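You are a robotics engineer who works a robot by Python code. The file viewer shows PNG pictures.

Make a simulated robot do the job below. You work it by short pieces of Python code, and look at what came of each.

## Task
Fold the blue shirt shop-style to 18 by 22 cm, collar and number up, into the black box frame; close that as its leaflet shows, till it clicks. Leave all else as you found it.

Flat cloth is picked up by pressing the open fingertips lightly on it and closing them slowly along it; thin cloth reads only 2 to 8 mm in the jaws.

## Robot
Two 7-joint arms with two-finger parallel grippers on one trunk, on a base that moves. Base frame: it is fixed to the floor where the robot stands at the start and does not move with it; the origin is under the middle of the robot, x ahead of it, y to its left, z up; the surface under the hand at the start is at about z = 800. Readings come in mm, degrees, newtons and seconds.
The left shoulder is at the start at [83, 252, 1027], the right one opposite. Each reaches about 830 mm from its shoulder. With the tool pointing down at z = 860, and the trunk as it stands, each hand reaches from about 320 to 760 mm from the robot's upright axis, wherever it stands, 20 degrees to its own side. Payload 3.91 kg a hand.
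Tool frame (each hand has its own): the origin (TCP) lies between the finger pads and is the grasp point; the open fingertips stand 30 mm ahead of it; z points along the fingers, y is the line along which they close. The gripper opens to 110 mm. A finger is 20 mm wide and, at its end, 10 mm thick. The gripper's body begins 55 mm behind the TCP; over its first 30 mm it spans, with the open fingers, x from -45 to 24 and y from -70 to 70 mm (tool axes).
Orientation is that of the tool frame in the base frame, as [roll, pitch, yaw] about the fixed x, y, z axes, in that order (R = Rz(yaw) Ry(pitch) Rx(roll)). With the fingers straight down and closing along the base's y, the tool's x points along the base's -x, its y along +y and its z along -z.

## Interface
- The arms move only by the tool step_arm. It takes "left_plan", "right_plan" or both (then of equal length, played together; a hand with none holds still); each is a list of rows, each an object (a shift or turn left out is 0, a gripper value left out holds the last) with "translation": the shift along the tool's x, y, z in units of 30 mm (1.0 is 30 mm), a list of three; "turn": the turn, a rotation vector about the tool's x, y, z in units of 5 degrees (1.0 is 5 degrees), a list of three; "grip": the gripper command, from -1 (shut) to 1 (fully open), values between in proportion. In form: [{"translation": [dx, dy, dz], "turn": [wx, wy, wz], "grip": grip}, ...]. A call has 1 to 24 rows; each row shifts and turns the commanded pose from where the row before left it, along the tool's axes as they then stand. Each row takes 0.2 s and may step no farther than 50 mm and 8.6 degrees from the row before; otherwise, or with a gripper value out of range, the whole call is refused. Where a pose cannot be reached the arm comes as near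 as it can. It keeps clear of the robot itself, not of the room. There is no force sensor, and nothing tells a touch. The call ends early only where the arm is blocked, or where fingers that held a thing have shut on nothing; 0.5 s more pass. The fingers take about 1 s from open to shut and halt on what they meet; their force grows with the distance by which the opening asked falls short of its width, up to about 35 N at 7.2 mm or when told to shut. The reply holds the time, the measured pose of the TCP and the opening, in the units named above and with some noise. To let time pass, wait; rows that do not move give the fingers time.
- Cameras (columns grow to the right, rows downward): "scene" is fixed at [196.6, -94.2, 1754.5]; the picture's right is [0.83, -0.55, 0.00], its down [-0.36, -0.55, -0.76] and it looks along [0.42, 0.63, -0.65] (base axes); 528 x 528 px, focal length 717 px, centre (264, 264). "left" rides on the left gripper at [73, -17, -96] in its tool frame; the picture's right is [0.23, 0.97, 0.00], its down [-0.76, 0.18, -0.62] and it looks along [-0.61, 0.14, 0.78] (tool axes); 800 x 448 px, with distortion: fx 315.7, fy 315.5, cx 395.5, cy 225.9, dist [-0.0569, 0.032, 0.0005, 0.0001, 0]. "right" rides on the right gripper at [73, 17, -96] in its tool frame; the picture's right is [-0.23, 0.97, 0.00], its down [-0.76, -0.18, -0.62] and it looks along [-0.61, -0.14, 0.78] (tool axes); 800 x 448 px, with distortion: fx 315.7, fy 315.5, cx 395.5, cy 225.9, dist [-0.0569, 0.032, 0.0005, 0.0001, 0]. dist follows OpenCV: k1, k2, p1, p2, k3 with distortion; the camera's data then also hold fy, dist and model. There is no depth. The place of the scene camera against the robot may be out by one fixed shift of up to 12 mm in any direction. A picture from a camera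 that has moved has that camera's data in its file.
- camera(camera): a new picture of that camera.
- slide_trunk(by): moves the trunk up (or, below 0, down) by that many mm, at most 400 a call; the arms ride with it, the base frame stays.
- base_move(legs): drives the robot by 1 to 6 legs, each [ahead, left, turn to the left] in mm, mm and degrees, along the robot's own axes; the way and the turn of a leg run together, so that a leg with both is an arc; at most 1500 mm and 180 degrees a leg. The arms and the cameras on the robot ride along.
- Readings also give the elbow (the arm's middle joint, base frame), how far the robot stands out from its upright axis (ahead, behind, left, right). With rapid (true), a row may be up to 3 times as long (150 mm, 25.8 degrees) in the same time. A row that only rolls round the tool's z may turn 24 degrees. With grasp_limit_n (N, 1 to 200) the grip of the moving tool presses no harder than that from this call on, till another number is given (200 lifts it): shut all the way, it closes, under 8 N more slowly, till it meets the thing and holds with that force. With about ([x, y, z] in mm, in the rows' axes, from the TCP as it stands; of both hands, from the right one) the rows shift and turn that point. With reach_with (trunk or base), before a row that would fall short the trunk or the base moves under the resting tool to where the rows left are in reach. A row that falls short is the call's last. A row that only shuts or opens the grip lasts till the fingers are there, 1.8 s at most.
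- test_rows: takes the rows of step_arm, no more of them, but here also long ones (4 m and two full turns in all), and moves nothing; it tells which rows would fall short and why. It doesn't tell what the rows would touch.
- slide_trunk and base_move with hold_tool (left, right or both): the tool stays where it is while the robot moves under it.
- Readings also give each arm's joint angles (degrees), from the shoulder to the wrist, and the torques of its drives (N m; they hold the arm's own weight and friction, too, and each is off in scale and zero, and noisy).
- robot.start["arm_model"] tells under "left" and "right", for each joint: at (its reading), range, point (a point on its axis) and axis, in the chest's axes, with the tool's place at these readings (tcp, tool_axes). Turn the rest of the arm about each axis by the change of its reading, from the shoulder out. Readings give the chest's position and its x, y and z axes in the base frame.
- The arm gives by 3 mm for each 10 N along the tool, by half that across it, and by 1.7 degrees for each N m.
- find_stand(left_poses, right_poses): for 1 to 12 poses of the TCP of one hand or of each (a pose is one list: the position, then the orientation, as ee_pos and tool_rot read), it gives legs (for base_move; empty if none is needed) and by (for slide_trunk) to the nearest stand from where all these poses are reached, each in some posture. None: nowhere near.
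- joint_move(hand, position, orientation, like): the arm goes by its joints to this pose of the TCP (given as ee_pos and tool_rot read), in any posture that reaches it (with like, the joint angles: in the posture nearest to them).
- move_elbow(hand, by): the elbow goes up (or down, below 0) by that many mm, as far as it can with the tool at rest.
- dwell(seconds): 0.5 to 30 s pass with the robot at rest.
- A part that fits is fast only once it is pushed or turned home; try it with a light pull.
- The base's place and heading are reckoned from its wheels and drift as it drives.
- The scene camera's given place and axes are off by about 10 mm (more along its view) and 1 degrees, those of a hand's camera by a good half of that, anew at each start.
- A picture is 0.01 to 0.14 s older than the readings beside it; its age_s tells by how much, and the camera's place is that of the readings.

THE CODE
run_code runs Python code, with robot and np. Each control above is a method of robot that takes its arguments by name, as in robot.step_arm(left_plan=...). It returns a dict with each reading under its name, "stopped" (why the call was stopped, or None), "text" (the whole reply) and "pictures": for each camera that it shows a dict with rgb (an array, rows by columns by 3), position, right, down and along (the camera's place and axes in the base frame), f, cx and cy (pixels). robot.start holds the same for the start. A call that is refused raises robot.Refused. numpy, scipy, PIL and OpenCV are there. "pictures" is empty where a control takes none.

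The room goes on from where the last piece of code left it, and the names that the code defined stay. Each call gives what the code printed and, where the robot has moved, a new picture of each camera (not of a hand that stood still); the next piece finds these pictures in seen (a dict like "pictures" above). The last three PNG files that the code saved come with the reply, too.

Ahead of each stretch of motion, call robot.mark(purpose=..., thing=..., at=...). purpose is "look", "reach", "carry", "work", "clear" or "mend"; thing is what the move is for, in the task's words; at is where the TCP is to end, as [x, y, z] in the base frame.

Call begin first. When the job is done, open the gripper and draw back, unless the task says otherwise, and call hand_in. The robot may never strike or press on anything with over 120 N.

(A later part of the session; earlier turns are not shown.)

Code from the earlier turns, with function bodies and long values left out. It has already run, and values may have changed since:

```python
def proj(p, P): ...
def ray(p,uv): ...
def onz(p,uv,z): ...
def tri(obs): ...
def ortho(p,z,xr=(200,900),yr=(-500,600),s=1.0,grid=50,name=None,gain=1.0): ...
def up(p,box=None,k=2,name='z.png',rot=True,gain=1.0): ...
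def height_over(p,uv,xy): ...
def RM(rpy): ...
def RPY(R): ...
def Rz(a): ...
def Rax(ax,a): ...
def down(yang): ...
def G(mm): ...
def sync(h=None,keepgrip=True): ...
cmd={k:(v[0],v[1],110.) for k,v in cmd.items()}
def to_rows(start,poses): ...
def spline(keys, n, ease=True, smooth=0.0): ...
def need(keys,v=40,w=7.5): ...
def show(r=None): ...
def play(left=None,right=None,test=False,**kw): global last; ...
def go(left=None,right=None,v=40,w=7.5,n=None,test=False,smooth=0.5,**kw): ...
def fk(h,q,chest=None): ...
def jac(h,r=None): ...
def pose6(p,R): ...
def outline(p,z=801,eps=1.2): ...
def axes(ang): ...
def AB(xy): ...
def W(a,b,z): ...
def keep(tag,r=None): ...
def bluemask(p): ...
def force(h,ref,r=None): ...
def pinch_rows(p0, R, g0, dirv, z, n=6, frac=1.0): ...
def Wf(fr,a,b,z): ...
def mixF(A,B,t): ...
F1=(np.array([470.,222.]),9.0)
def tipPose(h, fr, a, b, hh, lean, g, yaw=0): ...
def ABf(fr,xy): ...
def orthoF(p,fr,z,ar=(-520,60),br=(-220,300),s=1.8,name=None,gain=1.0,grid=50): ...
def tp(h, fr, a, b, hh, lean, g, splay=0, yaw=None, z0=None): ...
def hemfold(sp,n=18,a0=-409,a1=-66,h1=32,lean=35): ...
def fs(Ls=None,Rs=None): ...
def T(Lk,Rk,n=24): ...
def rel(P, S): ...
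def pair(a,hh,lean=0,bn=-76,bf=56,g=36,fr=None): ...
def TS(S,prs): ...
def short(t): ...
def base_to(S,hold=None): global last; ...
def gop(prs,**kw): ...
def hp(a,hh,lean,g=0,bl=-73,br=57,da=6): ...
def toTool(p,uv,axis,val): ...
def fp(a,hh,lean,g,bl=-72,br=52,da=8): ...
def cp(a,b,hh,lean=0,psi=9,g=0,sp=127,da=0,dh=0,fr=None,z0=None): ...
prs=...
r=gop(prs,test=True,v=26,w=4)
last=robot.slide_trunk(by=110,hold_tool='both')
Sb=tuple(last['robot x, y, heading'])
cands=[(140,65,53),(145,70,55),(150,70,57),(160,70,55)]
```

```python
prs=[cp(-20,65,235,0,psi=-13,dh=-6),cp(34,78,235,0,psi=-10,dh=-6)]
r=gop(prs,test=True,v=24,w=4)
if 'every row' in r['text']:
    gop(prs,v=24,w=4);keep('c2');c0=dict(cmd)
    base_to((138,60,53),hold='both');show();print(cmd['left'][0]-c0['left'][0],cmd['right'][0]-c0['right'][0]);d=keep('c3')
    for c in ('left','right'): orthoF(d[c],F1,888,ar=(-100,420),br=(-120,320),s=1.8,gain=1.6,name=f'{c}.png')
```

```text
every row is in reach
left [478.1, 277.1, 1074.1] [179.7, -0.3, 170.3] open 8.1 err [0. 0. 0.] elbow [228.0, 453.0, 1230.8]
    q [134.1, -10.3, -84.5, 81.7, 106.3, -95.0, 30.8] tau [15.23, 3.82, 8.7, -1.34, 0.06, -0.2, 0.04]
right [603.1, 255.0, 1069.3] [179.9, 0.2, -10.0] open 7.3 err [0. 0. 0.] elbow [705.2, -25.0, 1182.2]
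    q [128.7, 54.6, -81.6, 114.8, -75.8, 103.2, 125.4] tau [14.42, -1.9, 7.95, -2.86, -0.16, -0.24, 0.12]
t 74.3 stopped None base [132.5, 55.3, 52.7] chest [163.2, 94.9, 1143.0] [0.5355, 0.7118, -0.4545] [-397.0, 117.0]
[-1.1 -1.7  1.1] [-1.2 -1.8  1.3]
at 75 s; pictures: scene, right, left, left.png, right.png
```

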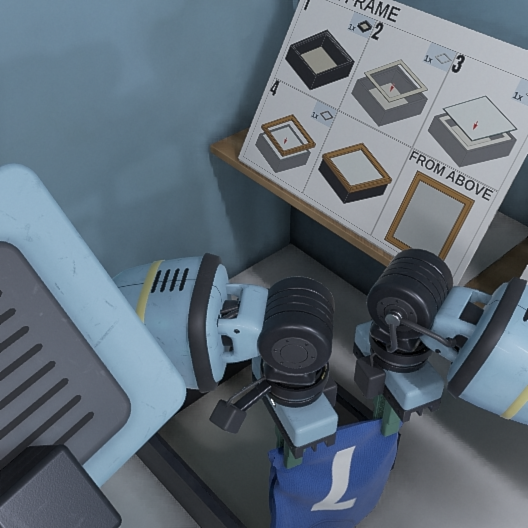

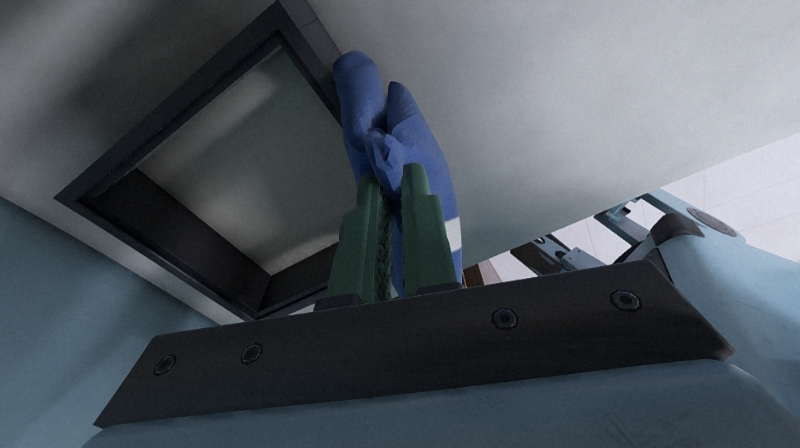

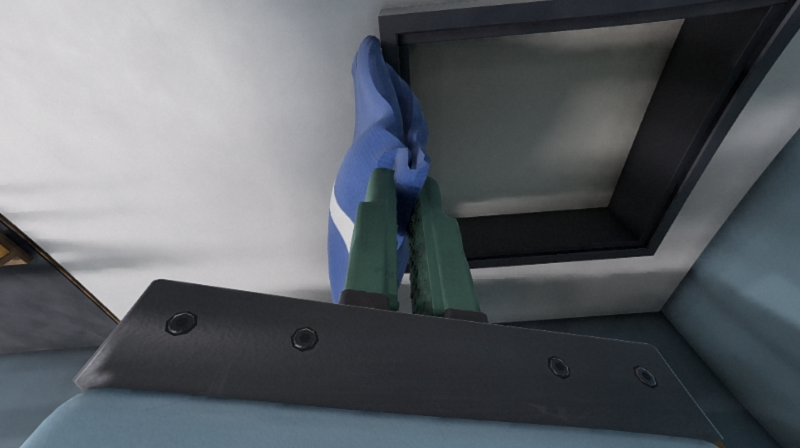

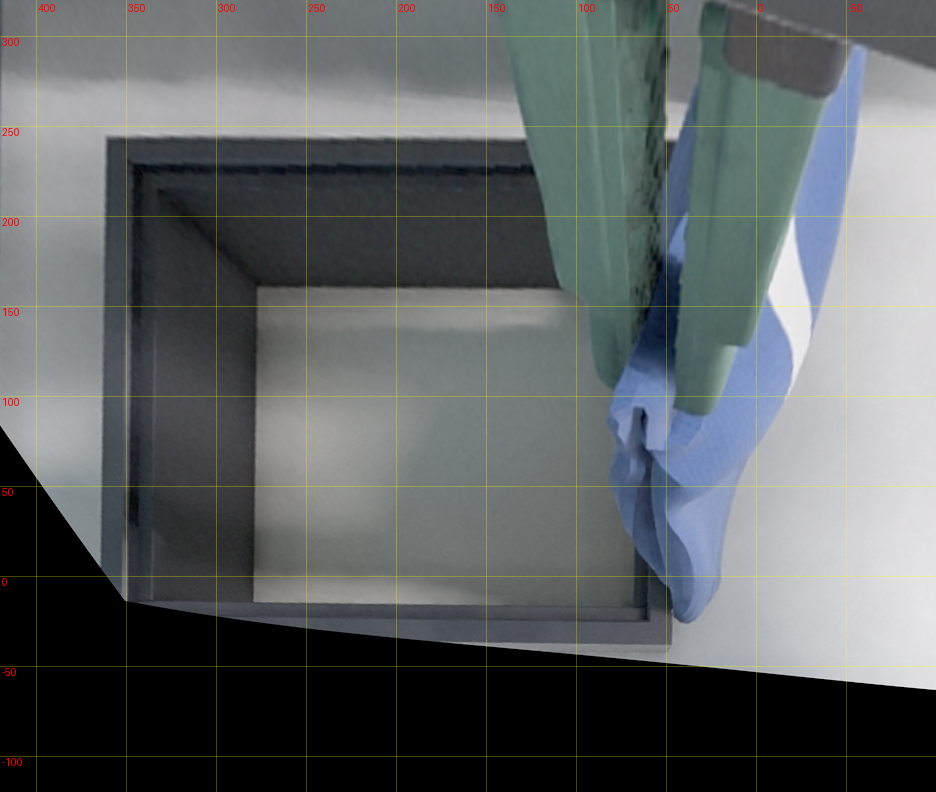

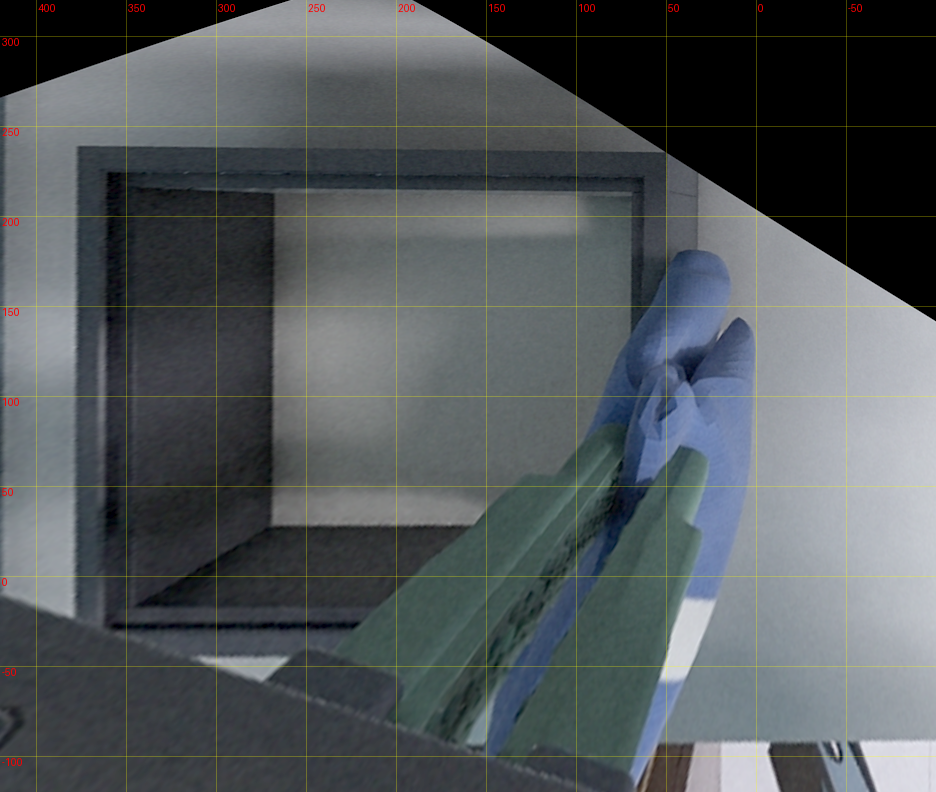

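```python
prs=[cp(62,100,228,0,psi=5,dh=-6),cp(115,101,200,0,dh=-5,da=-2),cp(185,101,145,2,dh=-4,da=-4),cp(240,101,95,4,dh=-2,da=-5)]
r=gop(prs,test=True,v=22,w=4)
if 'every row' in r['text']:
    gop(prs,v=22,w=4);show();d=keep('c4')
```

```text
every row is in reach
left [469.4, 470.3, 930.8] [-176.2, 0.1, -171.2] open 8.1 err [ 0.6  0.9 -0.1] elbow [163.1, 535.0, 1142.0]
    q [119.0, 7.2, -95.3, 75.8, 96.6, -83.9, 23.9] tau [19.46, -0.03, 8.52, 0.04, 0.13, -0.3, 0.11]
right [594.4, 484.0, 929.4] [176.2, -0.1, 8.8] open 7.3 err [-0.6 -0.4 -0.5] elbow [615.9, 189.1, 1125.0]
    q [115.5, 14.5, -89.8, 61.5, -91.2, 92.9, 91.4] tau [21.85, -0.71, 7.32, -1.8, -0.47, -0.29, 0.15]
t 78.5 stopped None base [132.5, 55.4, 52.7] chest [163.4, 95.2, 1142.9] [0.5353, 0.7118, -0.4548] [-397.0, 117.0]
at 79 s; pictures: scene, right, left
```

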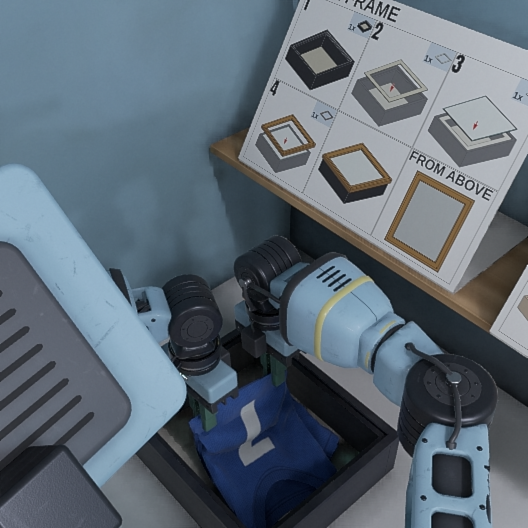

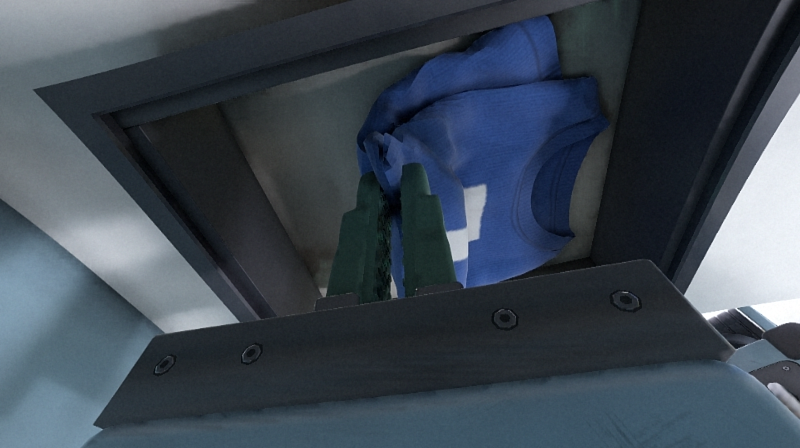

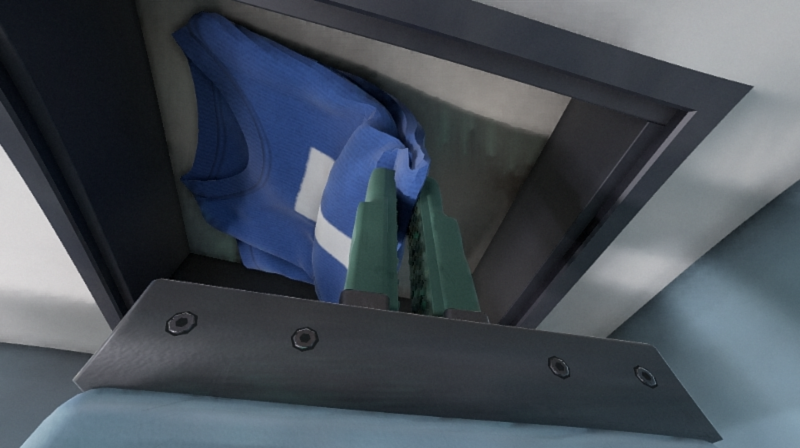

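```python
for c in ('left','right'): orthoF(d[c],F1,825,ar=(30,380),br=(-60,260),s=2.6,gain=1.5,name=f'{c}.png',grid=25)
up(d['scene'],(150,340,400,528),5,'a.png',rot=False,gain=1.7)
```

```text
at 79 s; pictures: left.png, right.png, a.png
```

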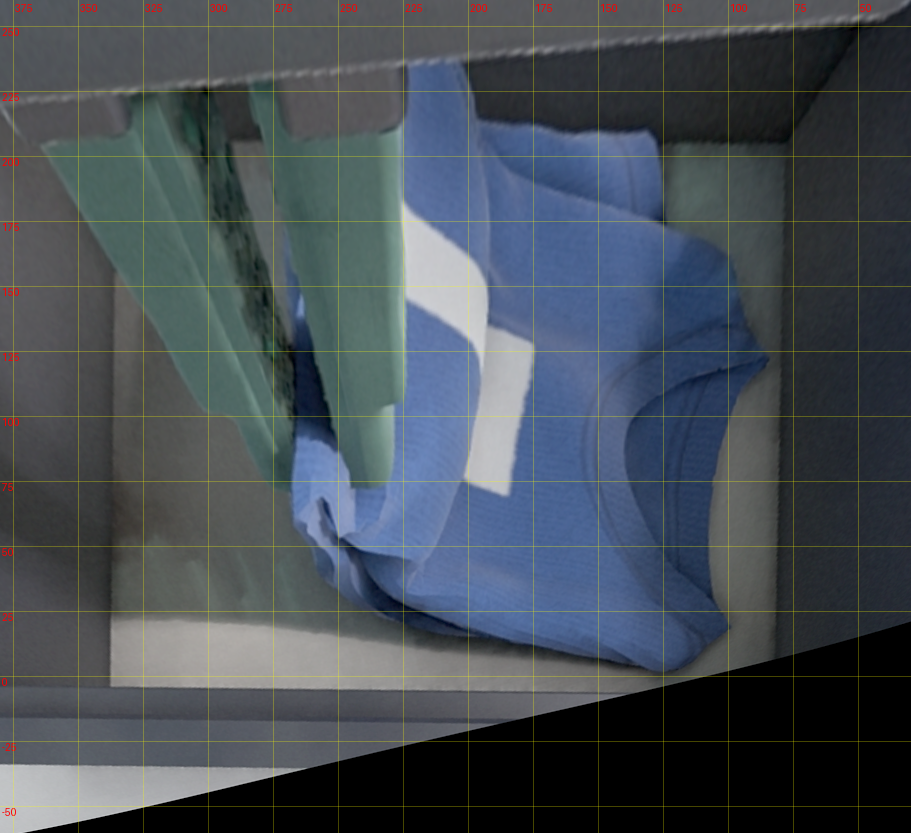

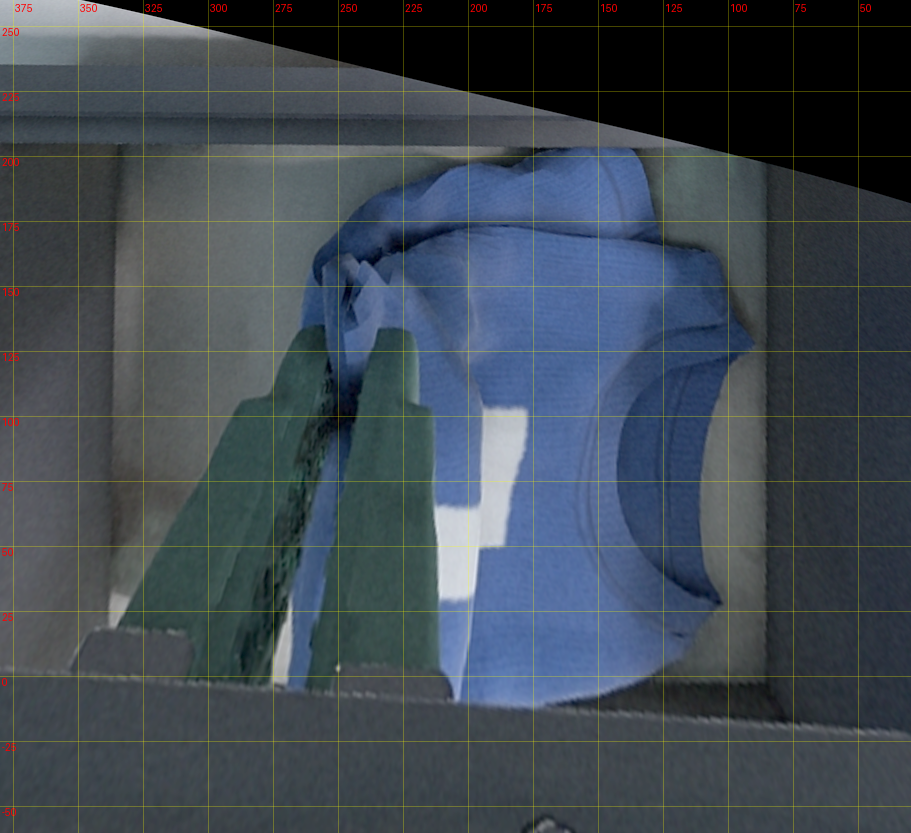

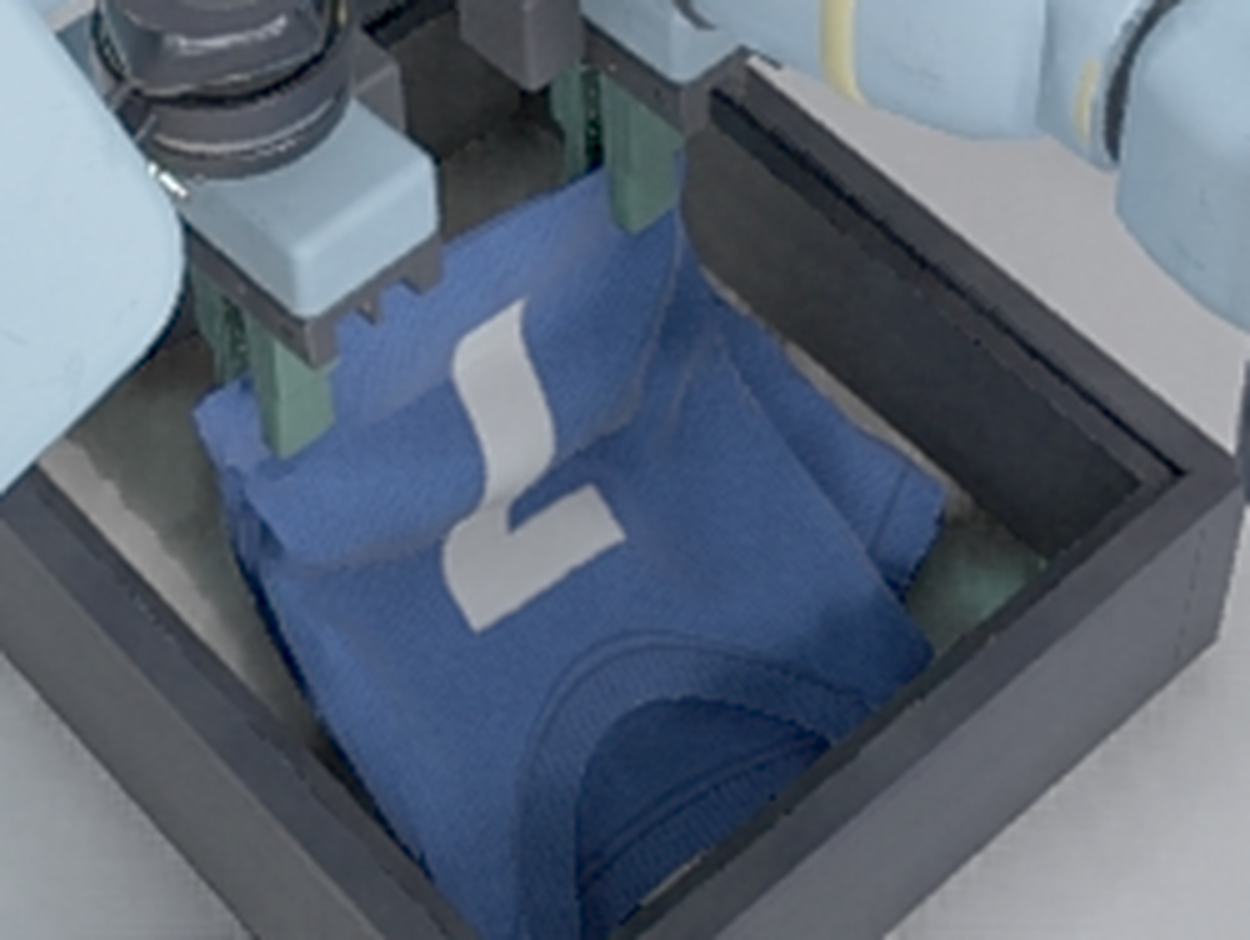

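```python
prs=[cp(272,100,72,5,dh=-1,da=0),cp(300,99,42,5,dh=0,da=4)]
r=gop(prs,test=True,v=16,w=4)
if 'every row' in r['text']:
    gop(prs,v=16,w=4);show();d=keep('c5')
    for c in ('left','right'): orthoF(d[c],F1,825,ar=(30,380),br=(-60,260),s=2.6,gain=1.5,name=f'{c}.png',grid=25)
    orthoF(d['scene'],F1,825,ar=(30,380),br=(-60,260),s=2.6,gain=1.7,name='a.png',grid=25)
```

```text
every row is in reach
left [458.5, 525.7, 877.3] [-175.0, 0.0, -171.0] open 8.1 err [0.5 1.2 0.4] elbow [151.0, 543.0, 1112.9]
    q [114.2, 9.7, -97.7, 68.4, 95.3, -80.1, 14.0] tau [19.39, -0.42, 8.21, 0.18, 0.33, -0.62, 0.06]
right [581.9, 547.0, 877.4] [175.0, 0.4, 8.9] open 7.3 err [-0.9 -1.3 -0.5] elbow [478.1, 274.2, 1098.9]
    q [110.9, -13.7, -90.9, 9.2, -93.1, 88.9, 67.2] tau [23.76, -1.1, 1.62, -1.88, -0.65, -0.61, 0.07]
t 80.7 stopped None base [132.5, 55.4, 52.7] chest [163.4, 95.3, 1142.5] [0.5352, 0.7115, -0.4553] [-397.0, 117.0]
at 81 s; pictures: scene, right, left, left.png, right.png, a.png
```

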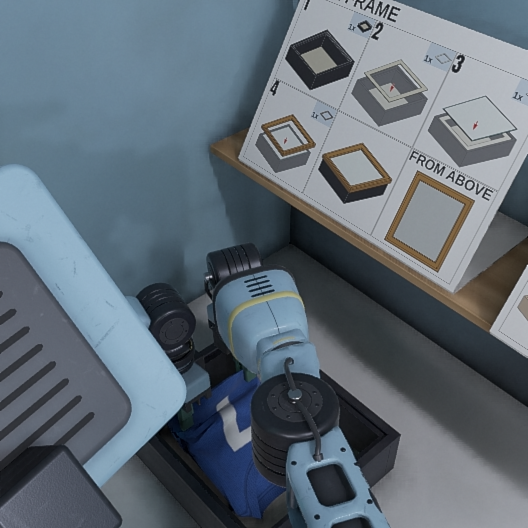

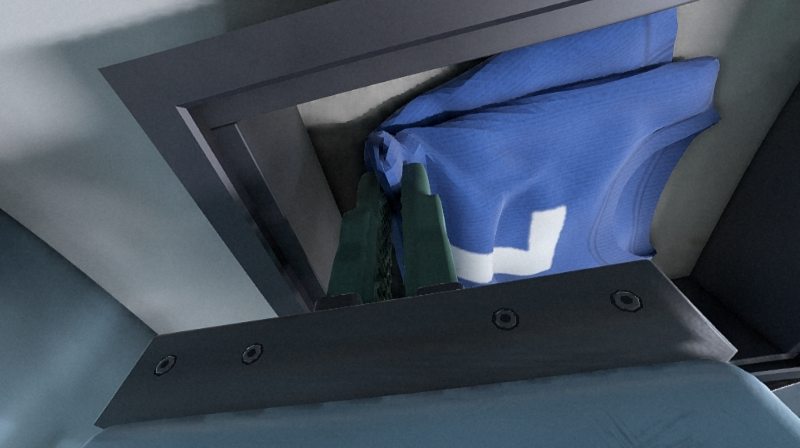

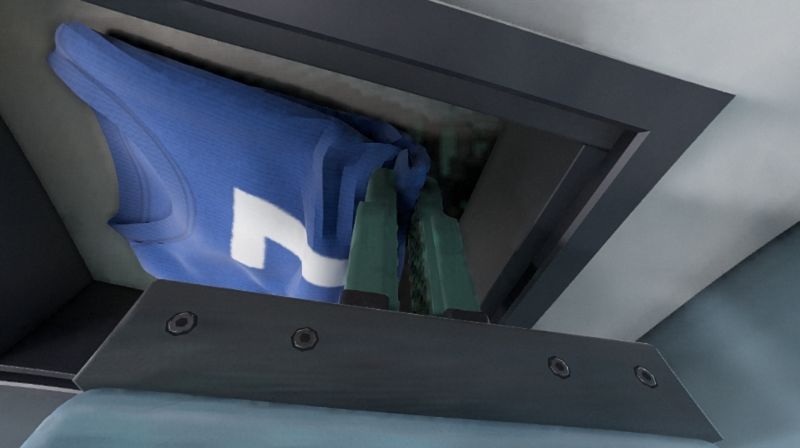

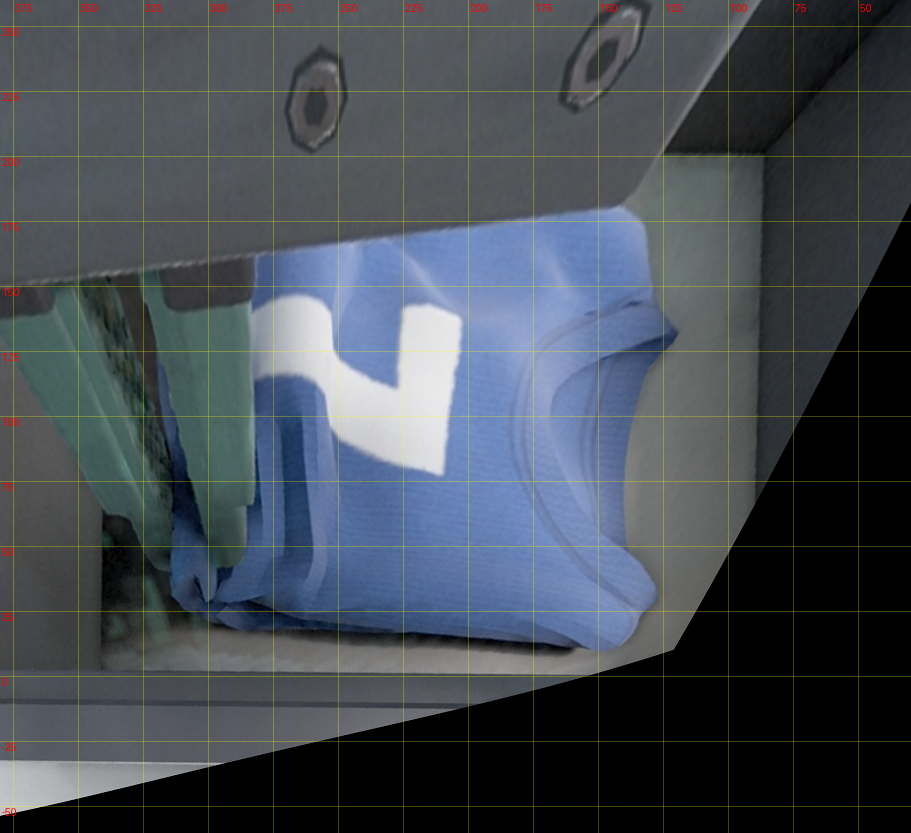

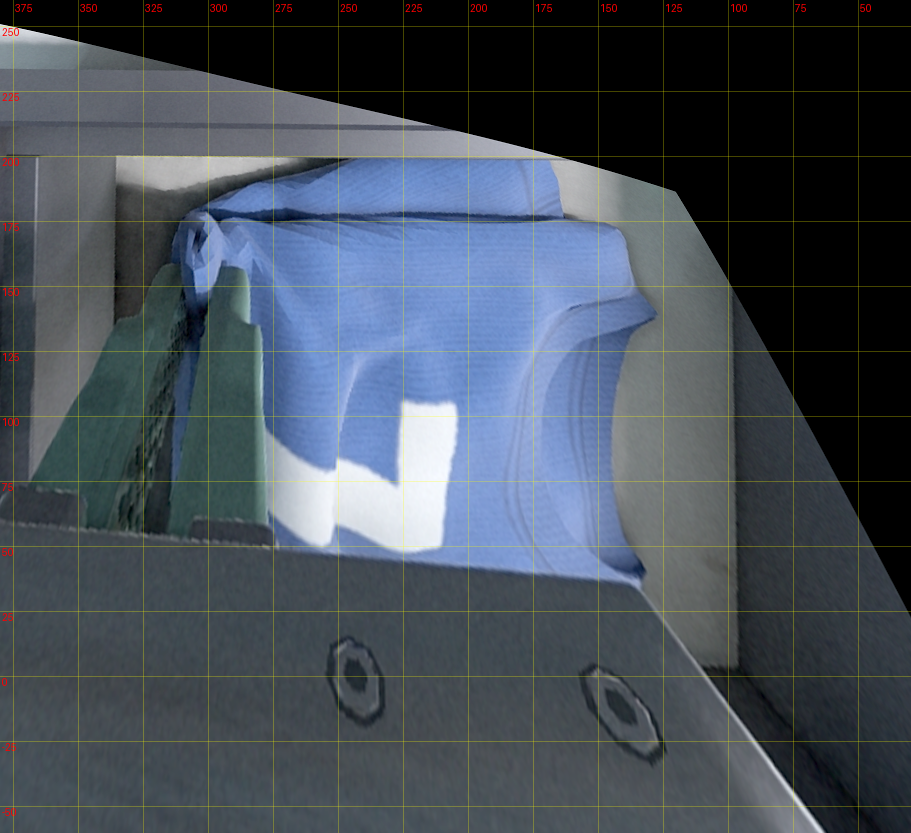

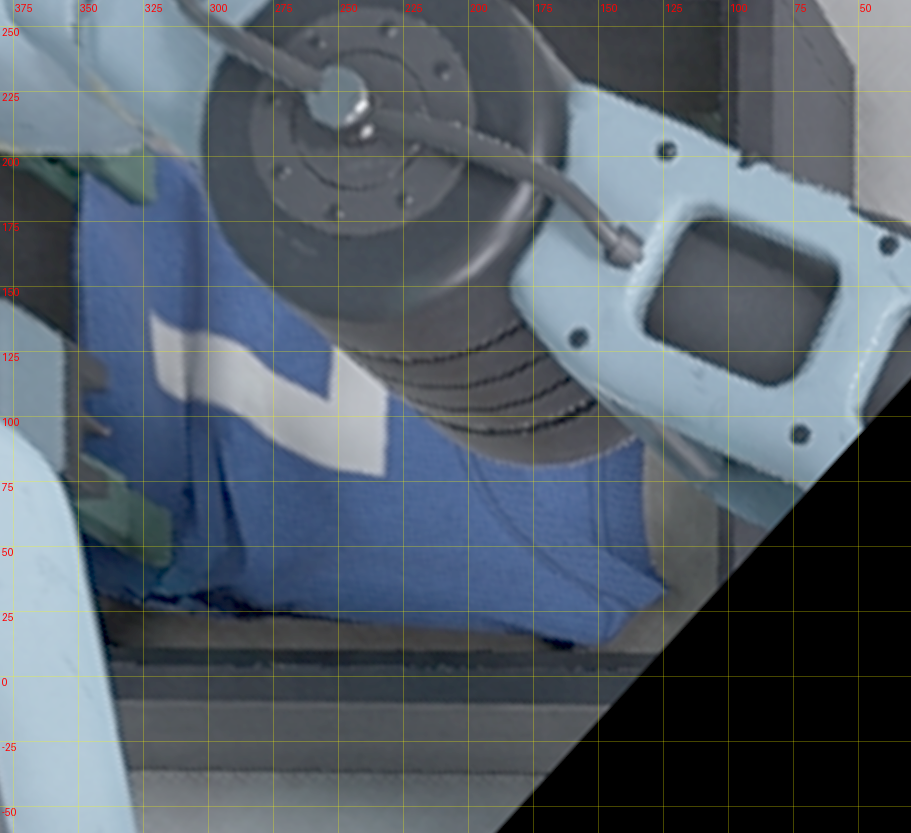

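```python
robot.mark(purpose='clear',thing='folded blue shirt, let go in the box',at=[float(x) for x in cp(215,99,170)[0][0]])
prs=[cp(300,99,h,5,da=4,g=g) for h,g in [(42,18),(43,28),(47,30),(58,30),(75,30)]]
play(left=[p[0] for p in prs],right=[p[1] for p in prs])
prs=[cp(285,99,110,3,da=2,g=30),cp(215,99,170,0,g=30)]
gop(prs,v=28);show();d=keep('c6')
for c in ('left','right'): orthoF(d[c],F1,825,ar=(30,380),br=(-60,260),s=2.6,gain=1.5,name=f'{c}.png',grid=25)
orthoF(d['scene'],F1,825,ar=(30,380),br=(-60,260),s=2.6,gain=1.7,name='a.png',grid=25)
```

```text
left [471.2, 440.5, 1004.9] [-179.7, 0.0, -171.1] open 30.5 err [-0.2  0.6 -0.1] elbow [172.9, 521.9, 1188.9]
    q [126.6, 4.5, -92.5, 78.5, 100.0, -90.1, 29.6] tau [18.49, 0.5, 9.05, -0.97, 0.09, -0.1, 0.0]
right [596.8, 459.2, 1005.4] [179.8, 0.0, 9.2] open 30.2 err [-0.1 -0.6 -0.6] elbow [642.8, 156.9, 1159.9]
    q [121.3, 21.6, -86.1, 72.4, -87.8, 96.6, 95.0] tau [21.52, -1.43, 7.93, -1.9, 0.01, -0.22, 0.09]
t 88.9 stopped None base [132.5, 55.4, 52.8] chest [163.2, 95.3, 1143.2] [0.5355, 0.7119, -0.4543] [-397.0, 117.0]
at 89 s; pictures: scene, right, left, left.png, right.png, a.png
```

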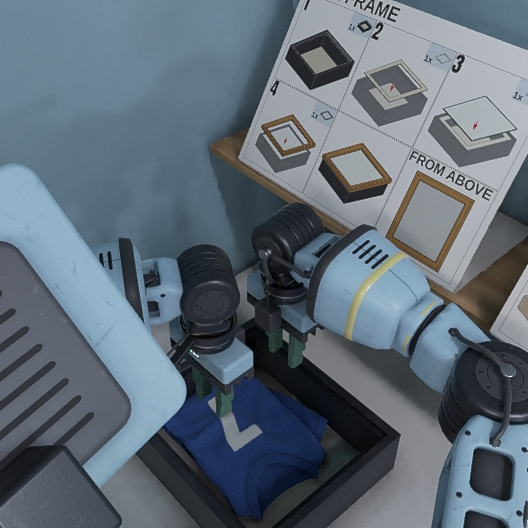

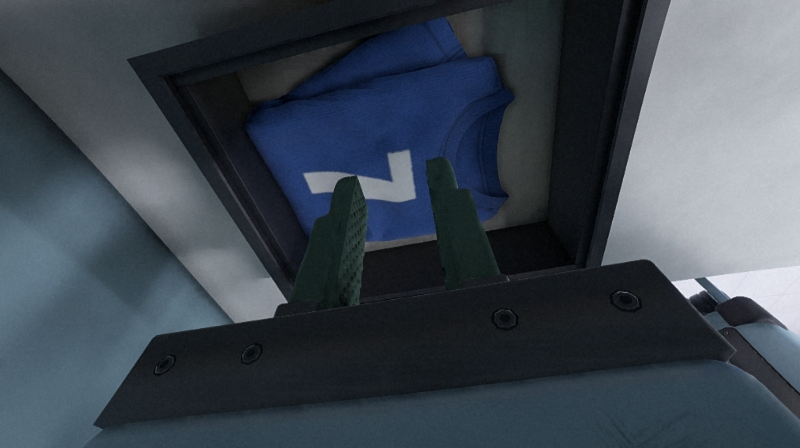

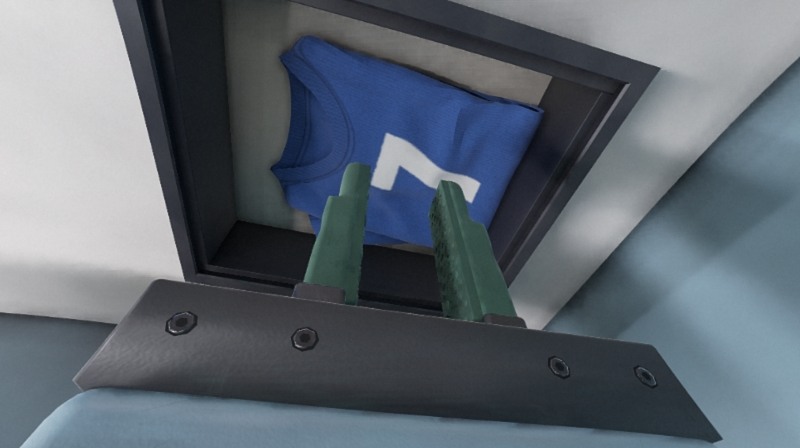

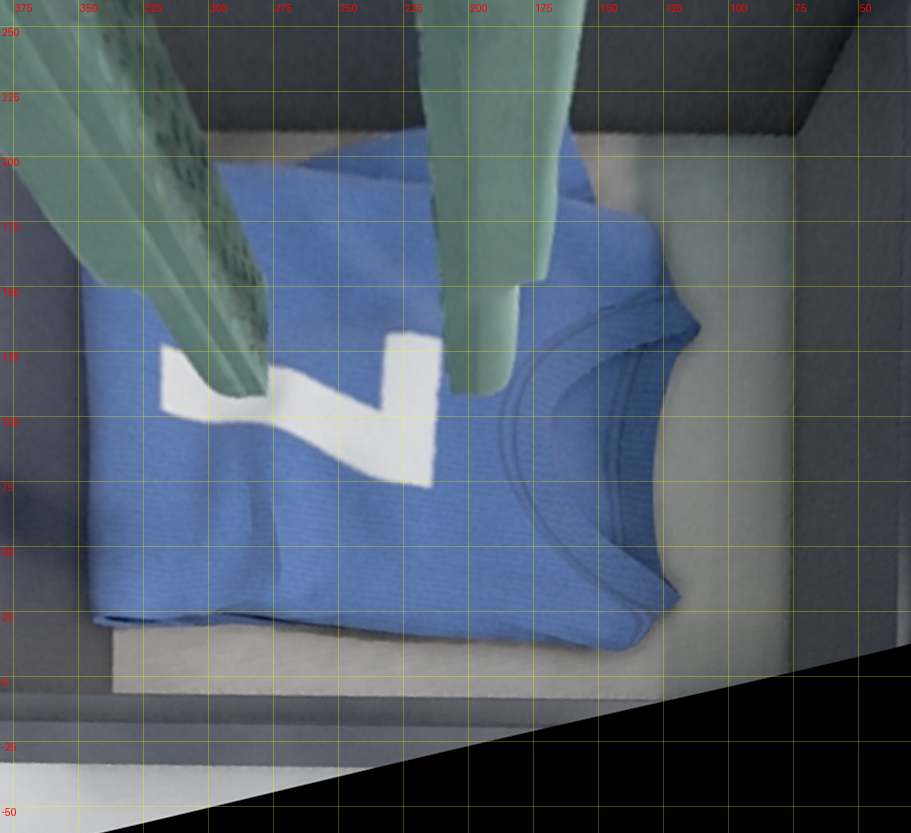

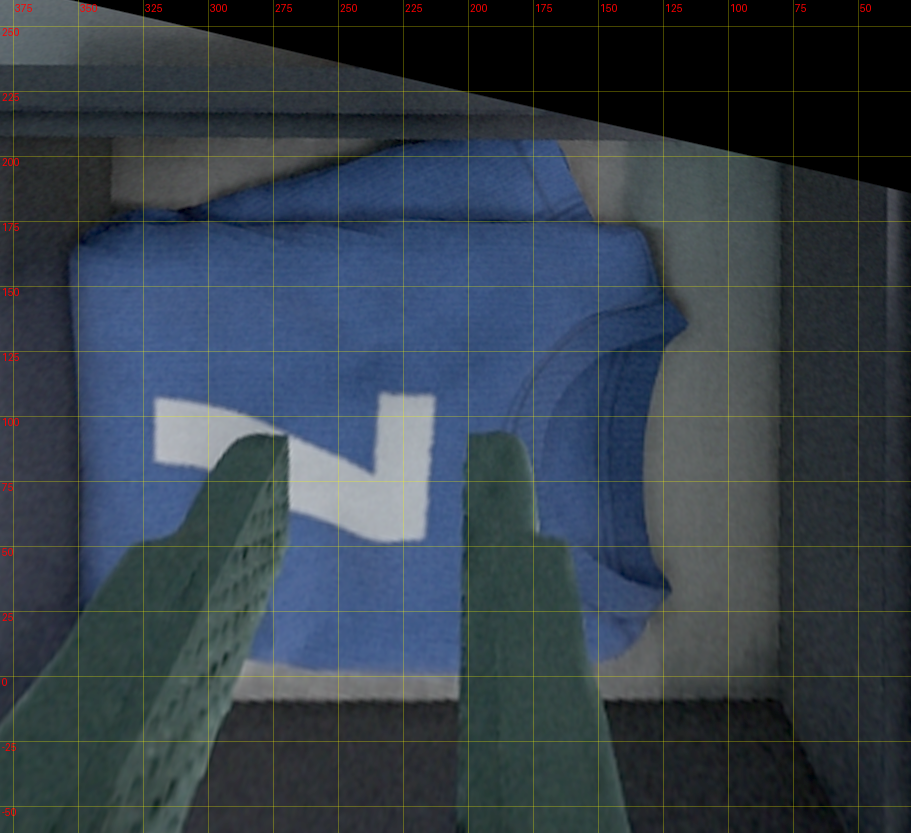

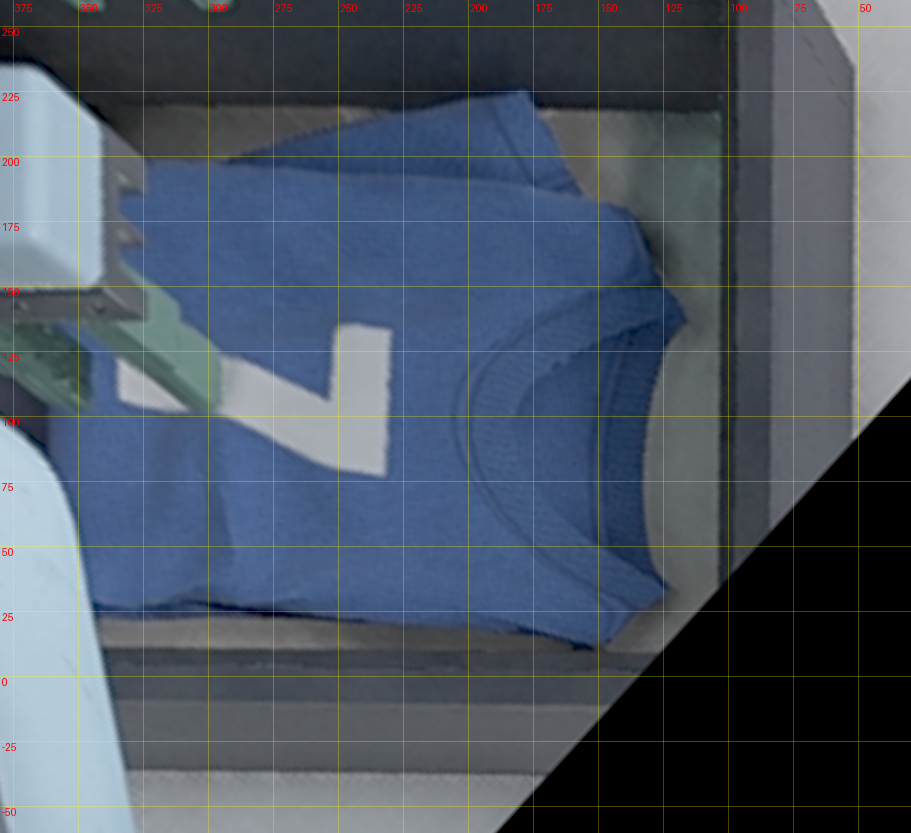

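```python
def two(l,r,g=0): return tp('left',F1,l[0],l[1],l[2],0,g),tp('right',F1,r[0],r[1],r[2],0,g)
prs=[two((145,24,105),(184,197,105)),two((136,22,32),(182,199,32))]
r=gop(prs,test=True,v=26)
if 'every row' in r['text']:
    robot.mark(purpose='mend',thing='blue shirt, tuck in the corner that sticks out',at=[float(x) for x in two((136,22,9),(182,199,9))[1][0]])
    gop(prs,v=26);show();d=keep('m1')
    for c in ('left','right'): orthoF(d[c],F1,816,ar=(60,360),br=(-40,240),s=2.8,gain=1.5,name=f'{c}.png',grid=25)
```

```text
every row is in reach
left [470.1, 360.7, 866.9] [-180.0, 0.0, -171.0] open 0.0 err [-0.4  0.9 -0.1] elbow [203.1, 502.0, 1121.0]
    q [115.5, -1.8, -102.0, 84.7, 89.7, -77.9, 42.6] tau [17.62, 0.01, 8.81, 0.41, -0.03, -0.03, 0.07]
right [637.7, 433.0, 867.6] [179.8, -0.1, 9.0] open 0.0 err [-0.4  0.1 -0.4] elbow [658.8, 128.1, 1091.9]
    q [109.0, 27.1, -90.6, 73.5, -95.7, 84.2, 90.7] tau [20.63, -0.04, 7.89, -0.65, -0.12, -0.41, 0.05]
t 91.1 stopped None base [132.5, 55.4, 52.8] chest [162.5, 95.1, 1144.5] [0.5361, 0.7127, -0.4523] [-397.0, 117.0]
at 91 s; pictures: scene, right, left, left.png, right.png
```

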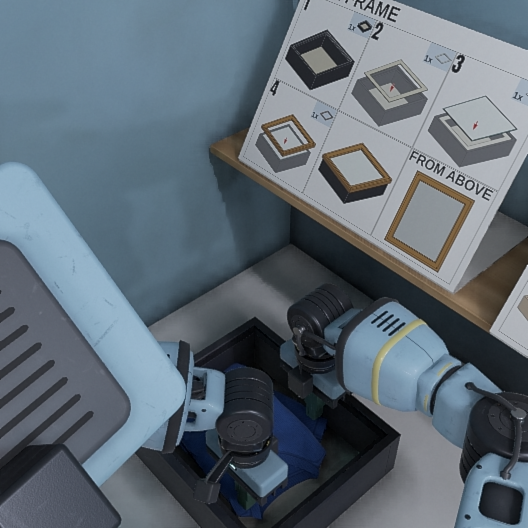

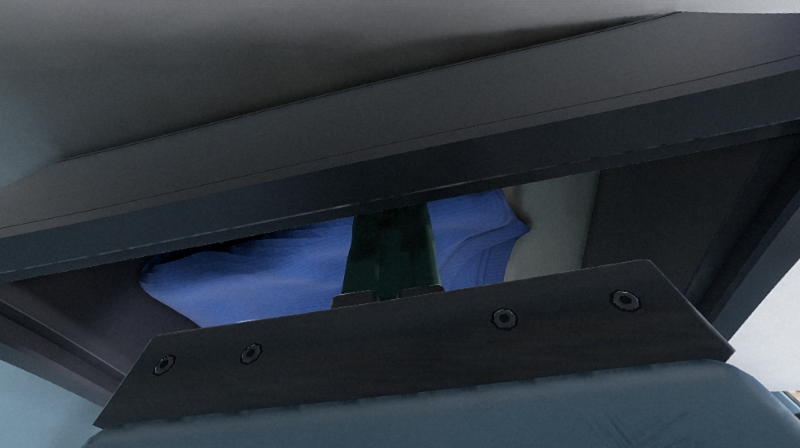

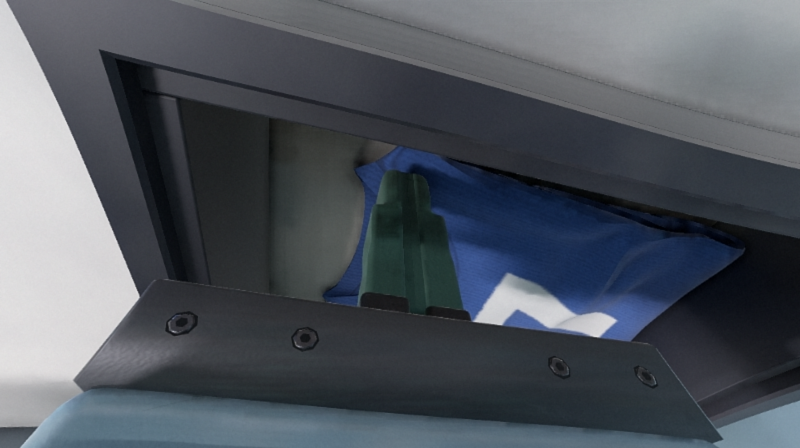

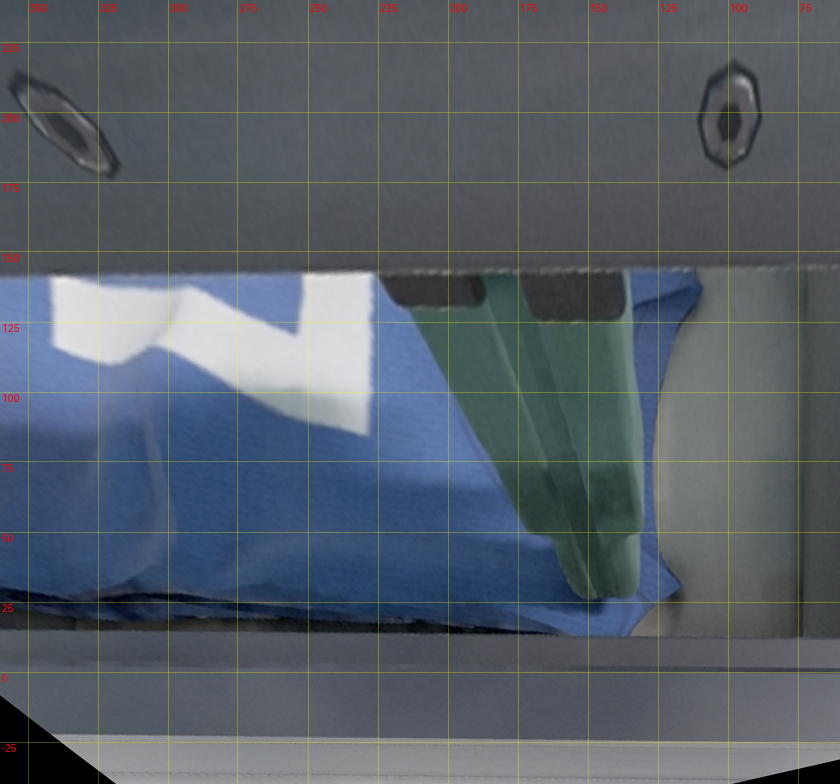

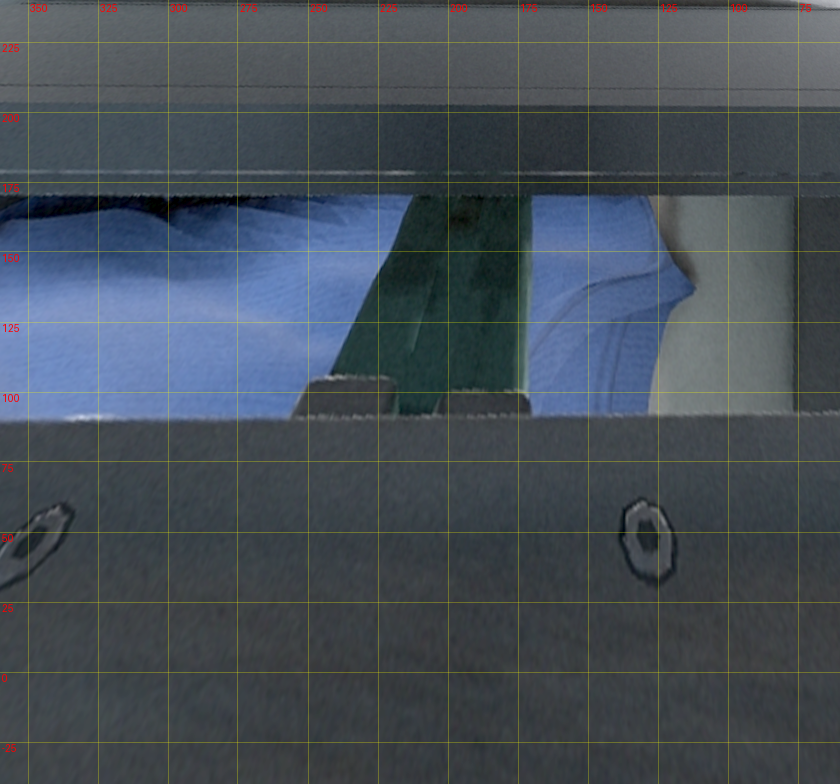

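```python
ref=last
gop([two((135,21,14),(182,200,14)),two((135,21,8.5),(182,200,8.5))],v=14);show();print(force('left',ref),force('right',ref));d=keep('m2')
```

```text
left [469.7, 359.2, 844.7] [-180.0, 0.1, -171.0] open 0.0 err [0.1 0.6 1.2] elbow [204.1, 499.0, 1106.9]
    q [113.2, -2.3, -103.4, 83.7, 87.7, -76.4, 42.6] tau [16.74, -1.23, 8.22, 0.54, -0.07, 0.02, 0.08]
right [638.4, 433.5, 844.5] [179.8, -0.1, 9.0] open 0.0 err [-0.7  0.5  0. ] elbow [655.9, 128.9, 1080.9]
    q [106.9, 26.5, -91.1, 71.9, -96.9, 82.2, 90.0] tau [20.86, -0.71, 7.64, -0.51, -0.08, -0.4, 0.08]
t 92.3 stopped None base [132.5, 55.4, 52.8] chest [162.3, 95.0, 1144.5] [0.5362, 0.7128, -0.4521] [-397.0, 117.0]
[-1.4  1.5  2.6] [ 0.6 -0.5  0. ]
at 92 s; pictures: scene, right, left
```

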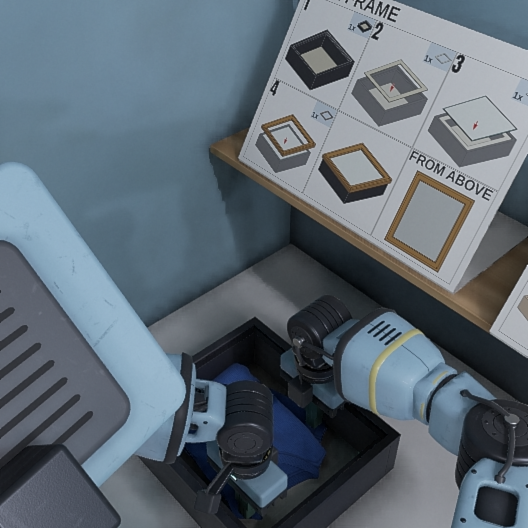

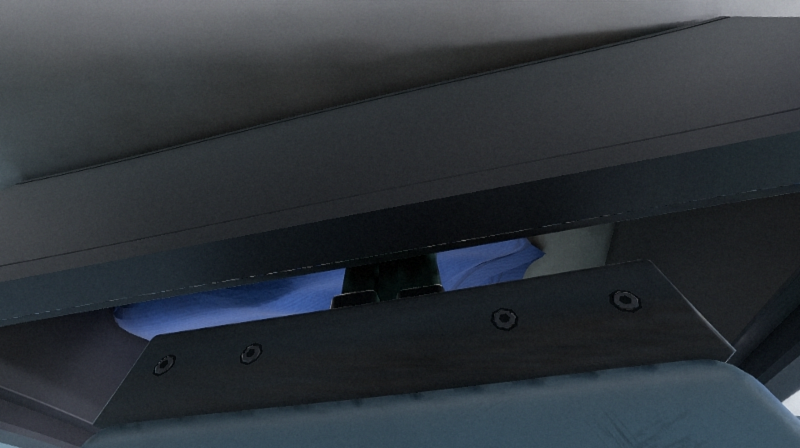

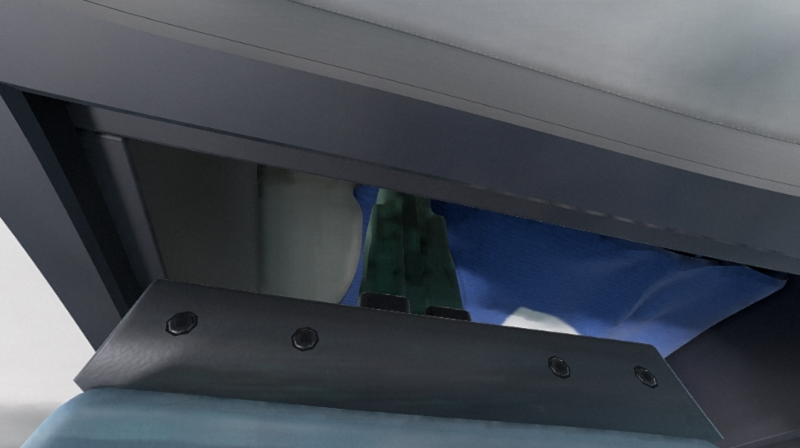

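```python
prs=[two((135,21,8.5),(182,200,6.5))]*2
play(left=[p[0] for p in prs],right=[p[1] for p in prs]);print(force('right',ref),np.array(last['right_ee_pos'])-cmd['right'][0])
hr=6.5 if force('right',ref)[2]>1.5 else 5
gop([two((135,21,8.5),(182,199.5,hr)),two((135,27,8.5),(177,180,hr))],n=7);show();print(force('left',ref),force('right',ref));d=keep('m3')
up(d['scene'],(150,340,400,528),5,'a.png',rot=False,gain=2)
```

```text
[ 0.7 -2.6  2.7] [-0.6  0.2  0.7]
left [474.9, 359.9, 844.3] [-180.0, 0.1, -171.0] open 0.0 err [-0.6  0.3  0.8] elbow [207.0, 495.8, 1105.9]
    q [113.0, -3.0, -103.2, 82.1, 87.8, -76.6, 41.7] tau [17.26, -0.79, 8.53, 0.29, -0.09, 0.03, 0.05]
right [620.0, 425.1, 843.2] [179.8, -0.2, 9.0] open 0.0 err [-0.1  0.1  0.7] elbow [659.9, 122.8, 1080.1]
    q [106.6, 27.7, -91.4, 77.3, -97.7, 82.2, 94.3] tau [18.48, -0.69, 7.35, -0.2, 0.16, -0.27, 0.17]
t 94.6 stopped None base [132.5, 55.4, 52.8] chest [162.4, 94.9, 1144.5] [0.5362, 0.7128, -0.4521] [-397.0, 117.0]
[-1.4  0.8  1.5] [1.8 0.5 2.8]
at 95 s; pictures: scene, right, left, a.png
```

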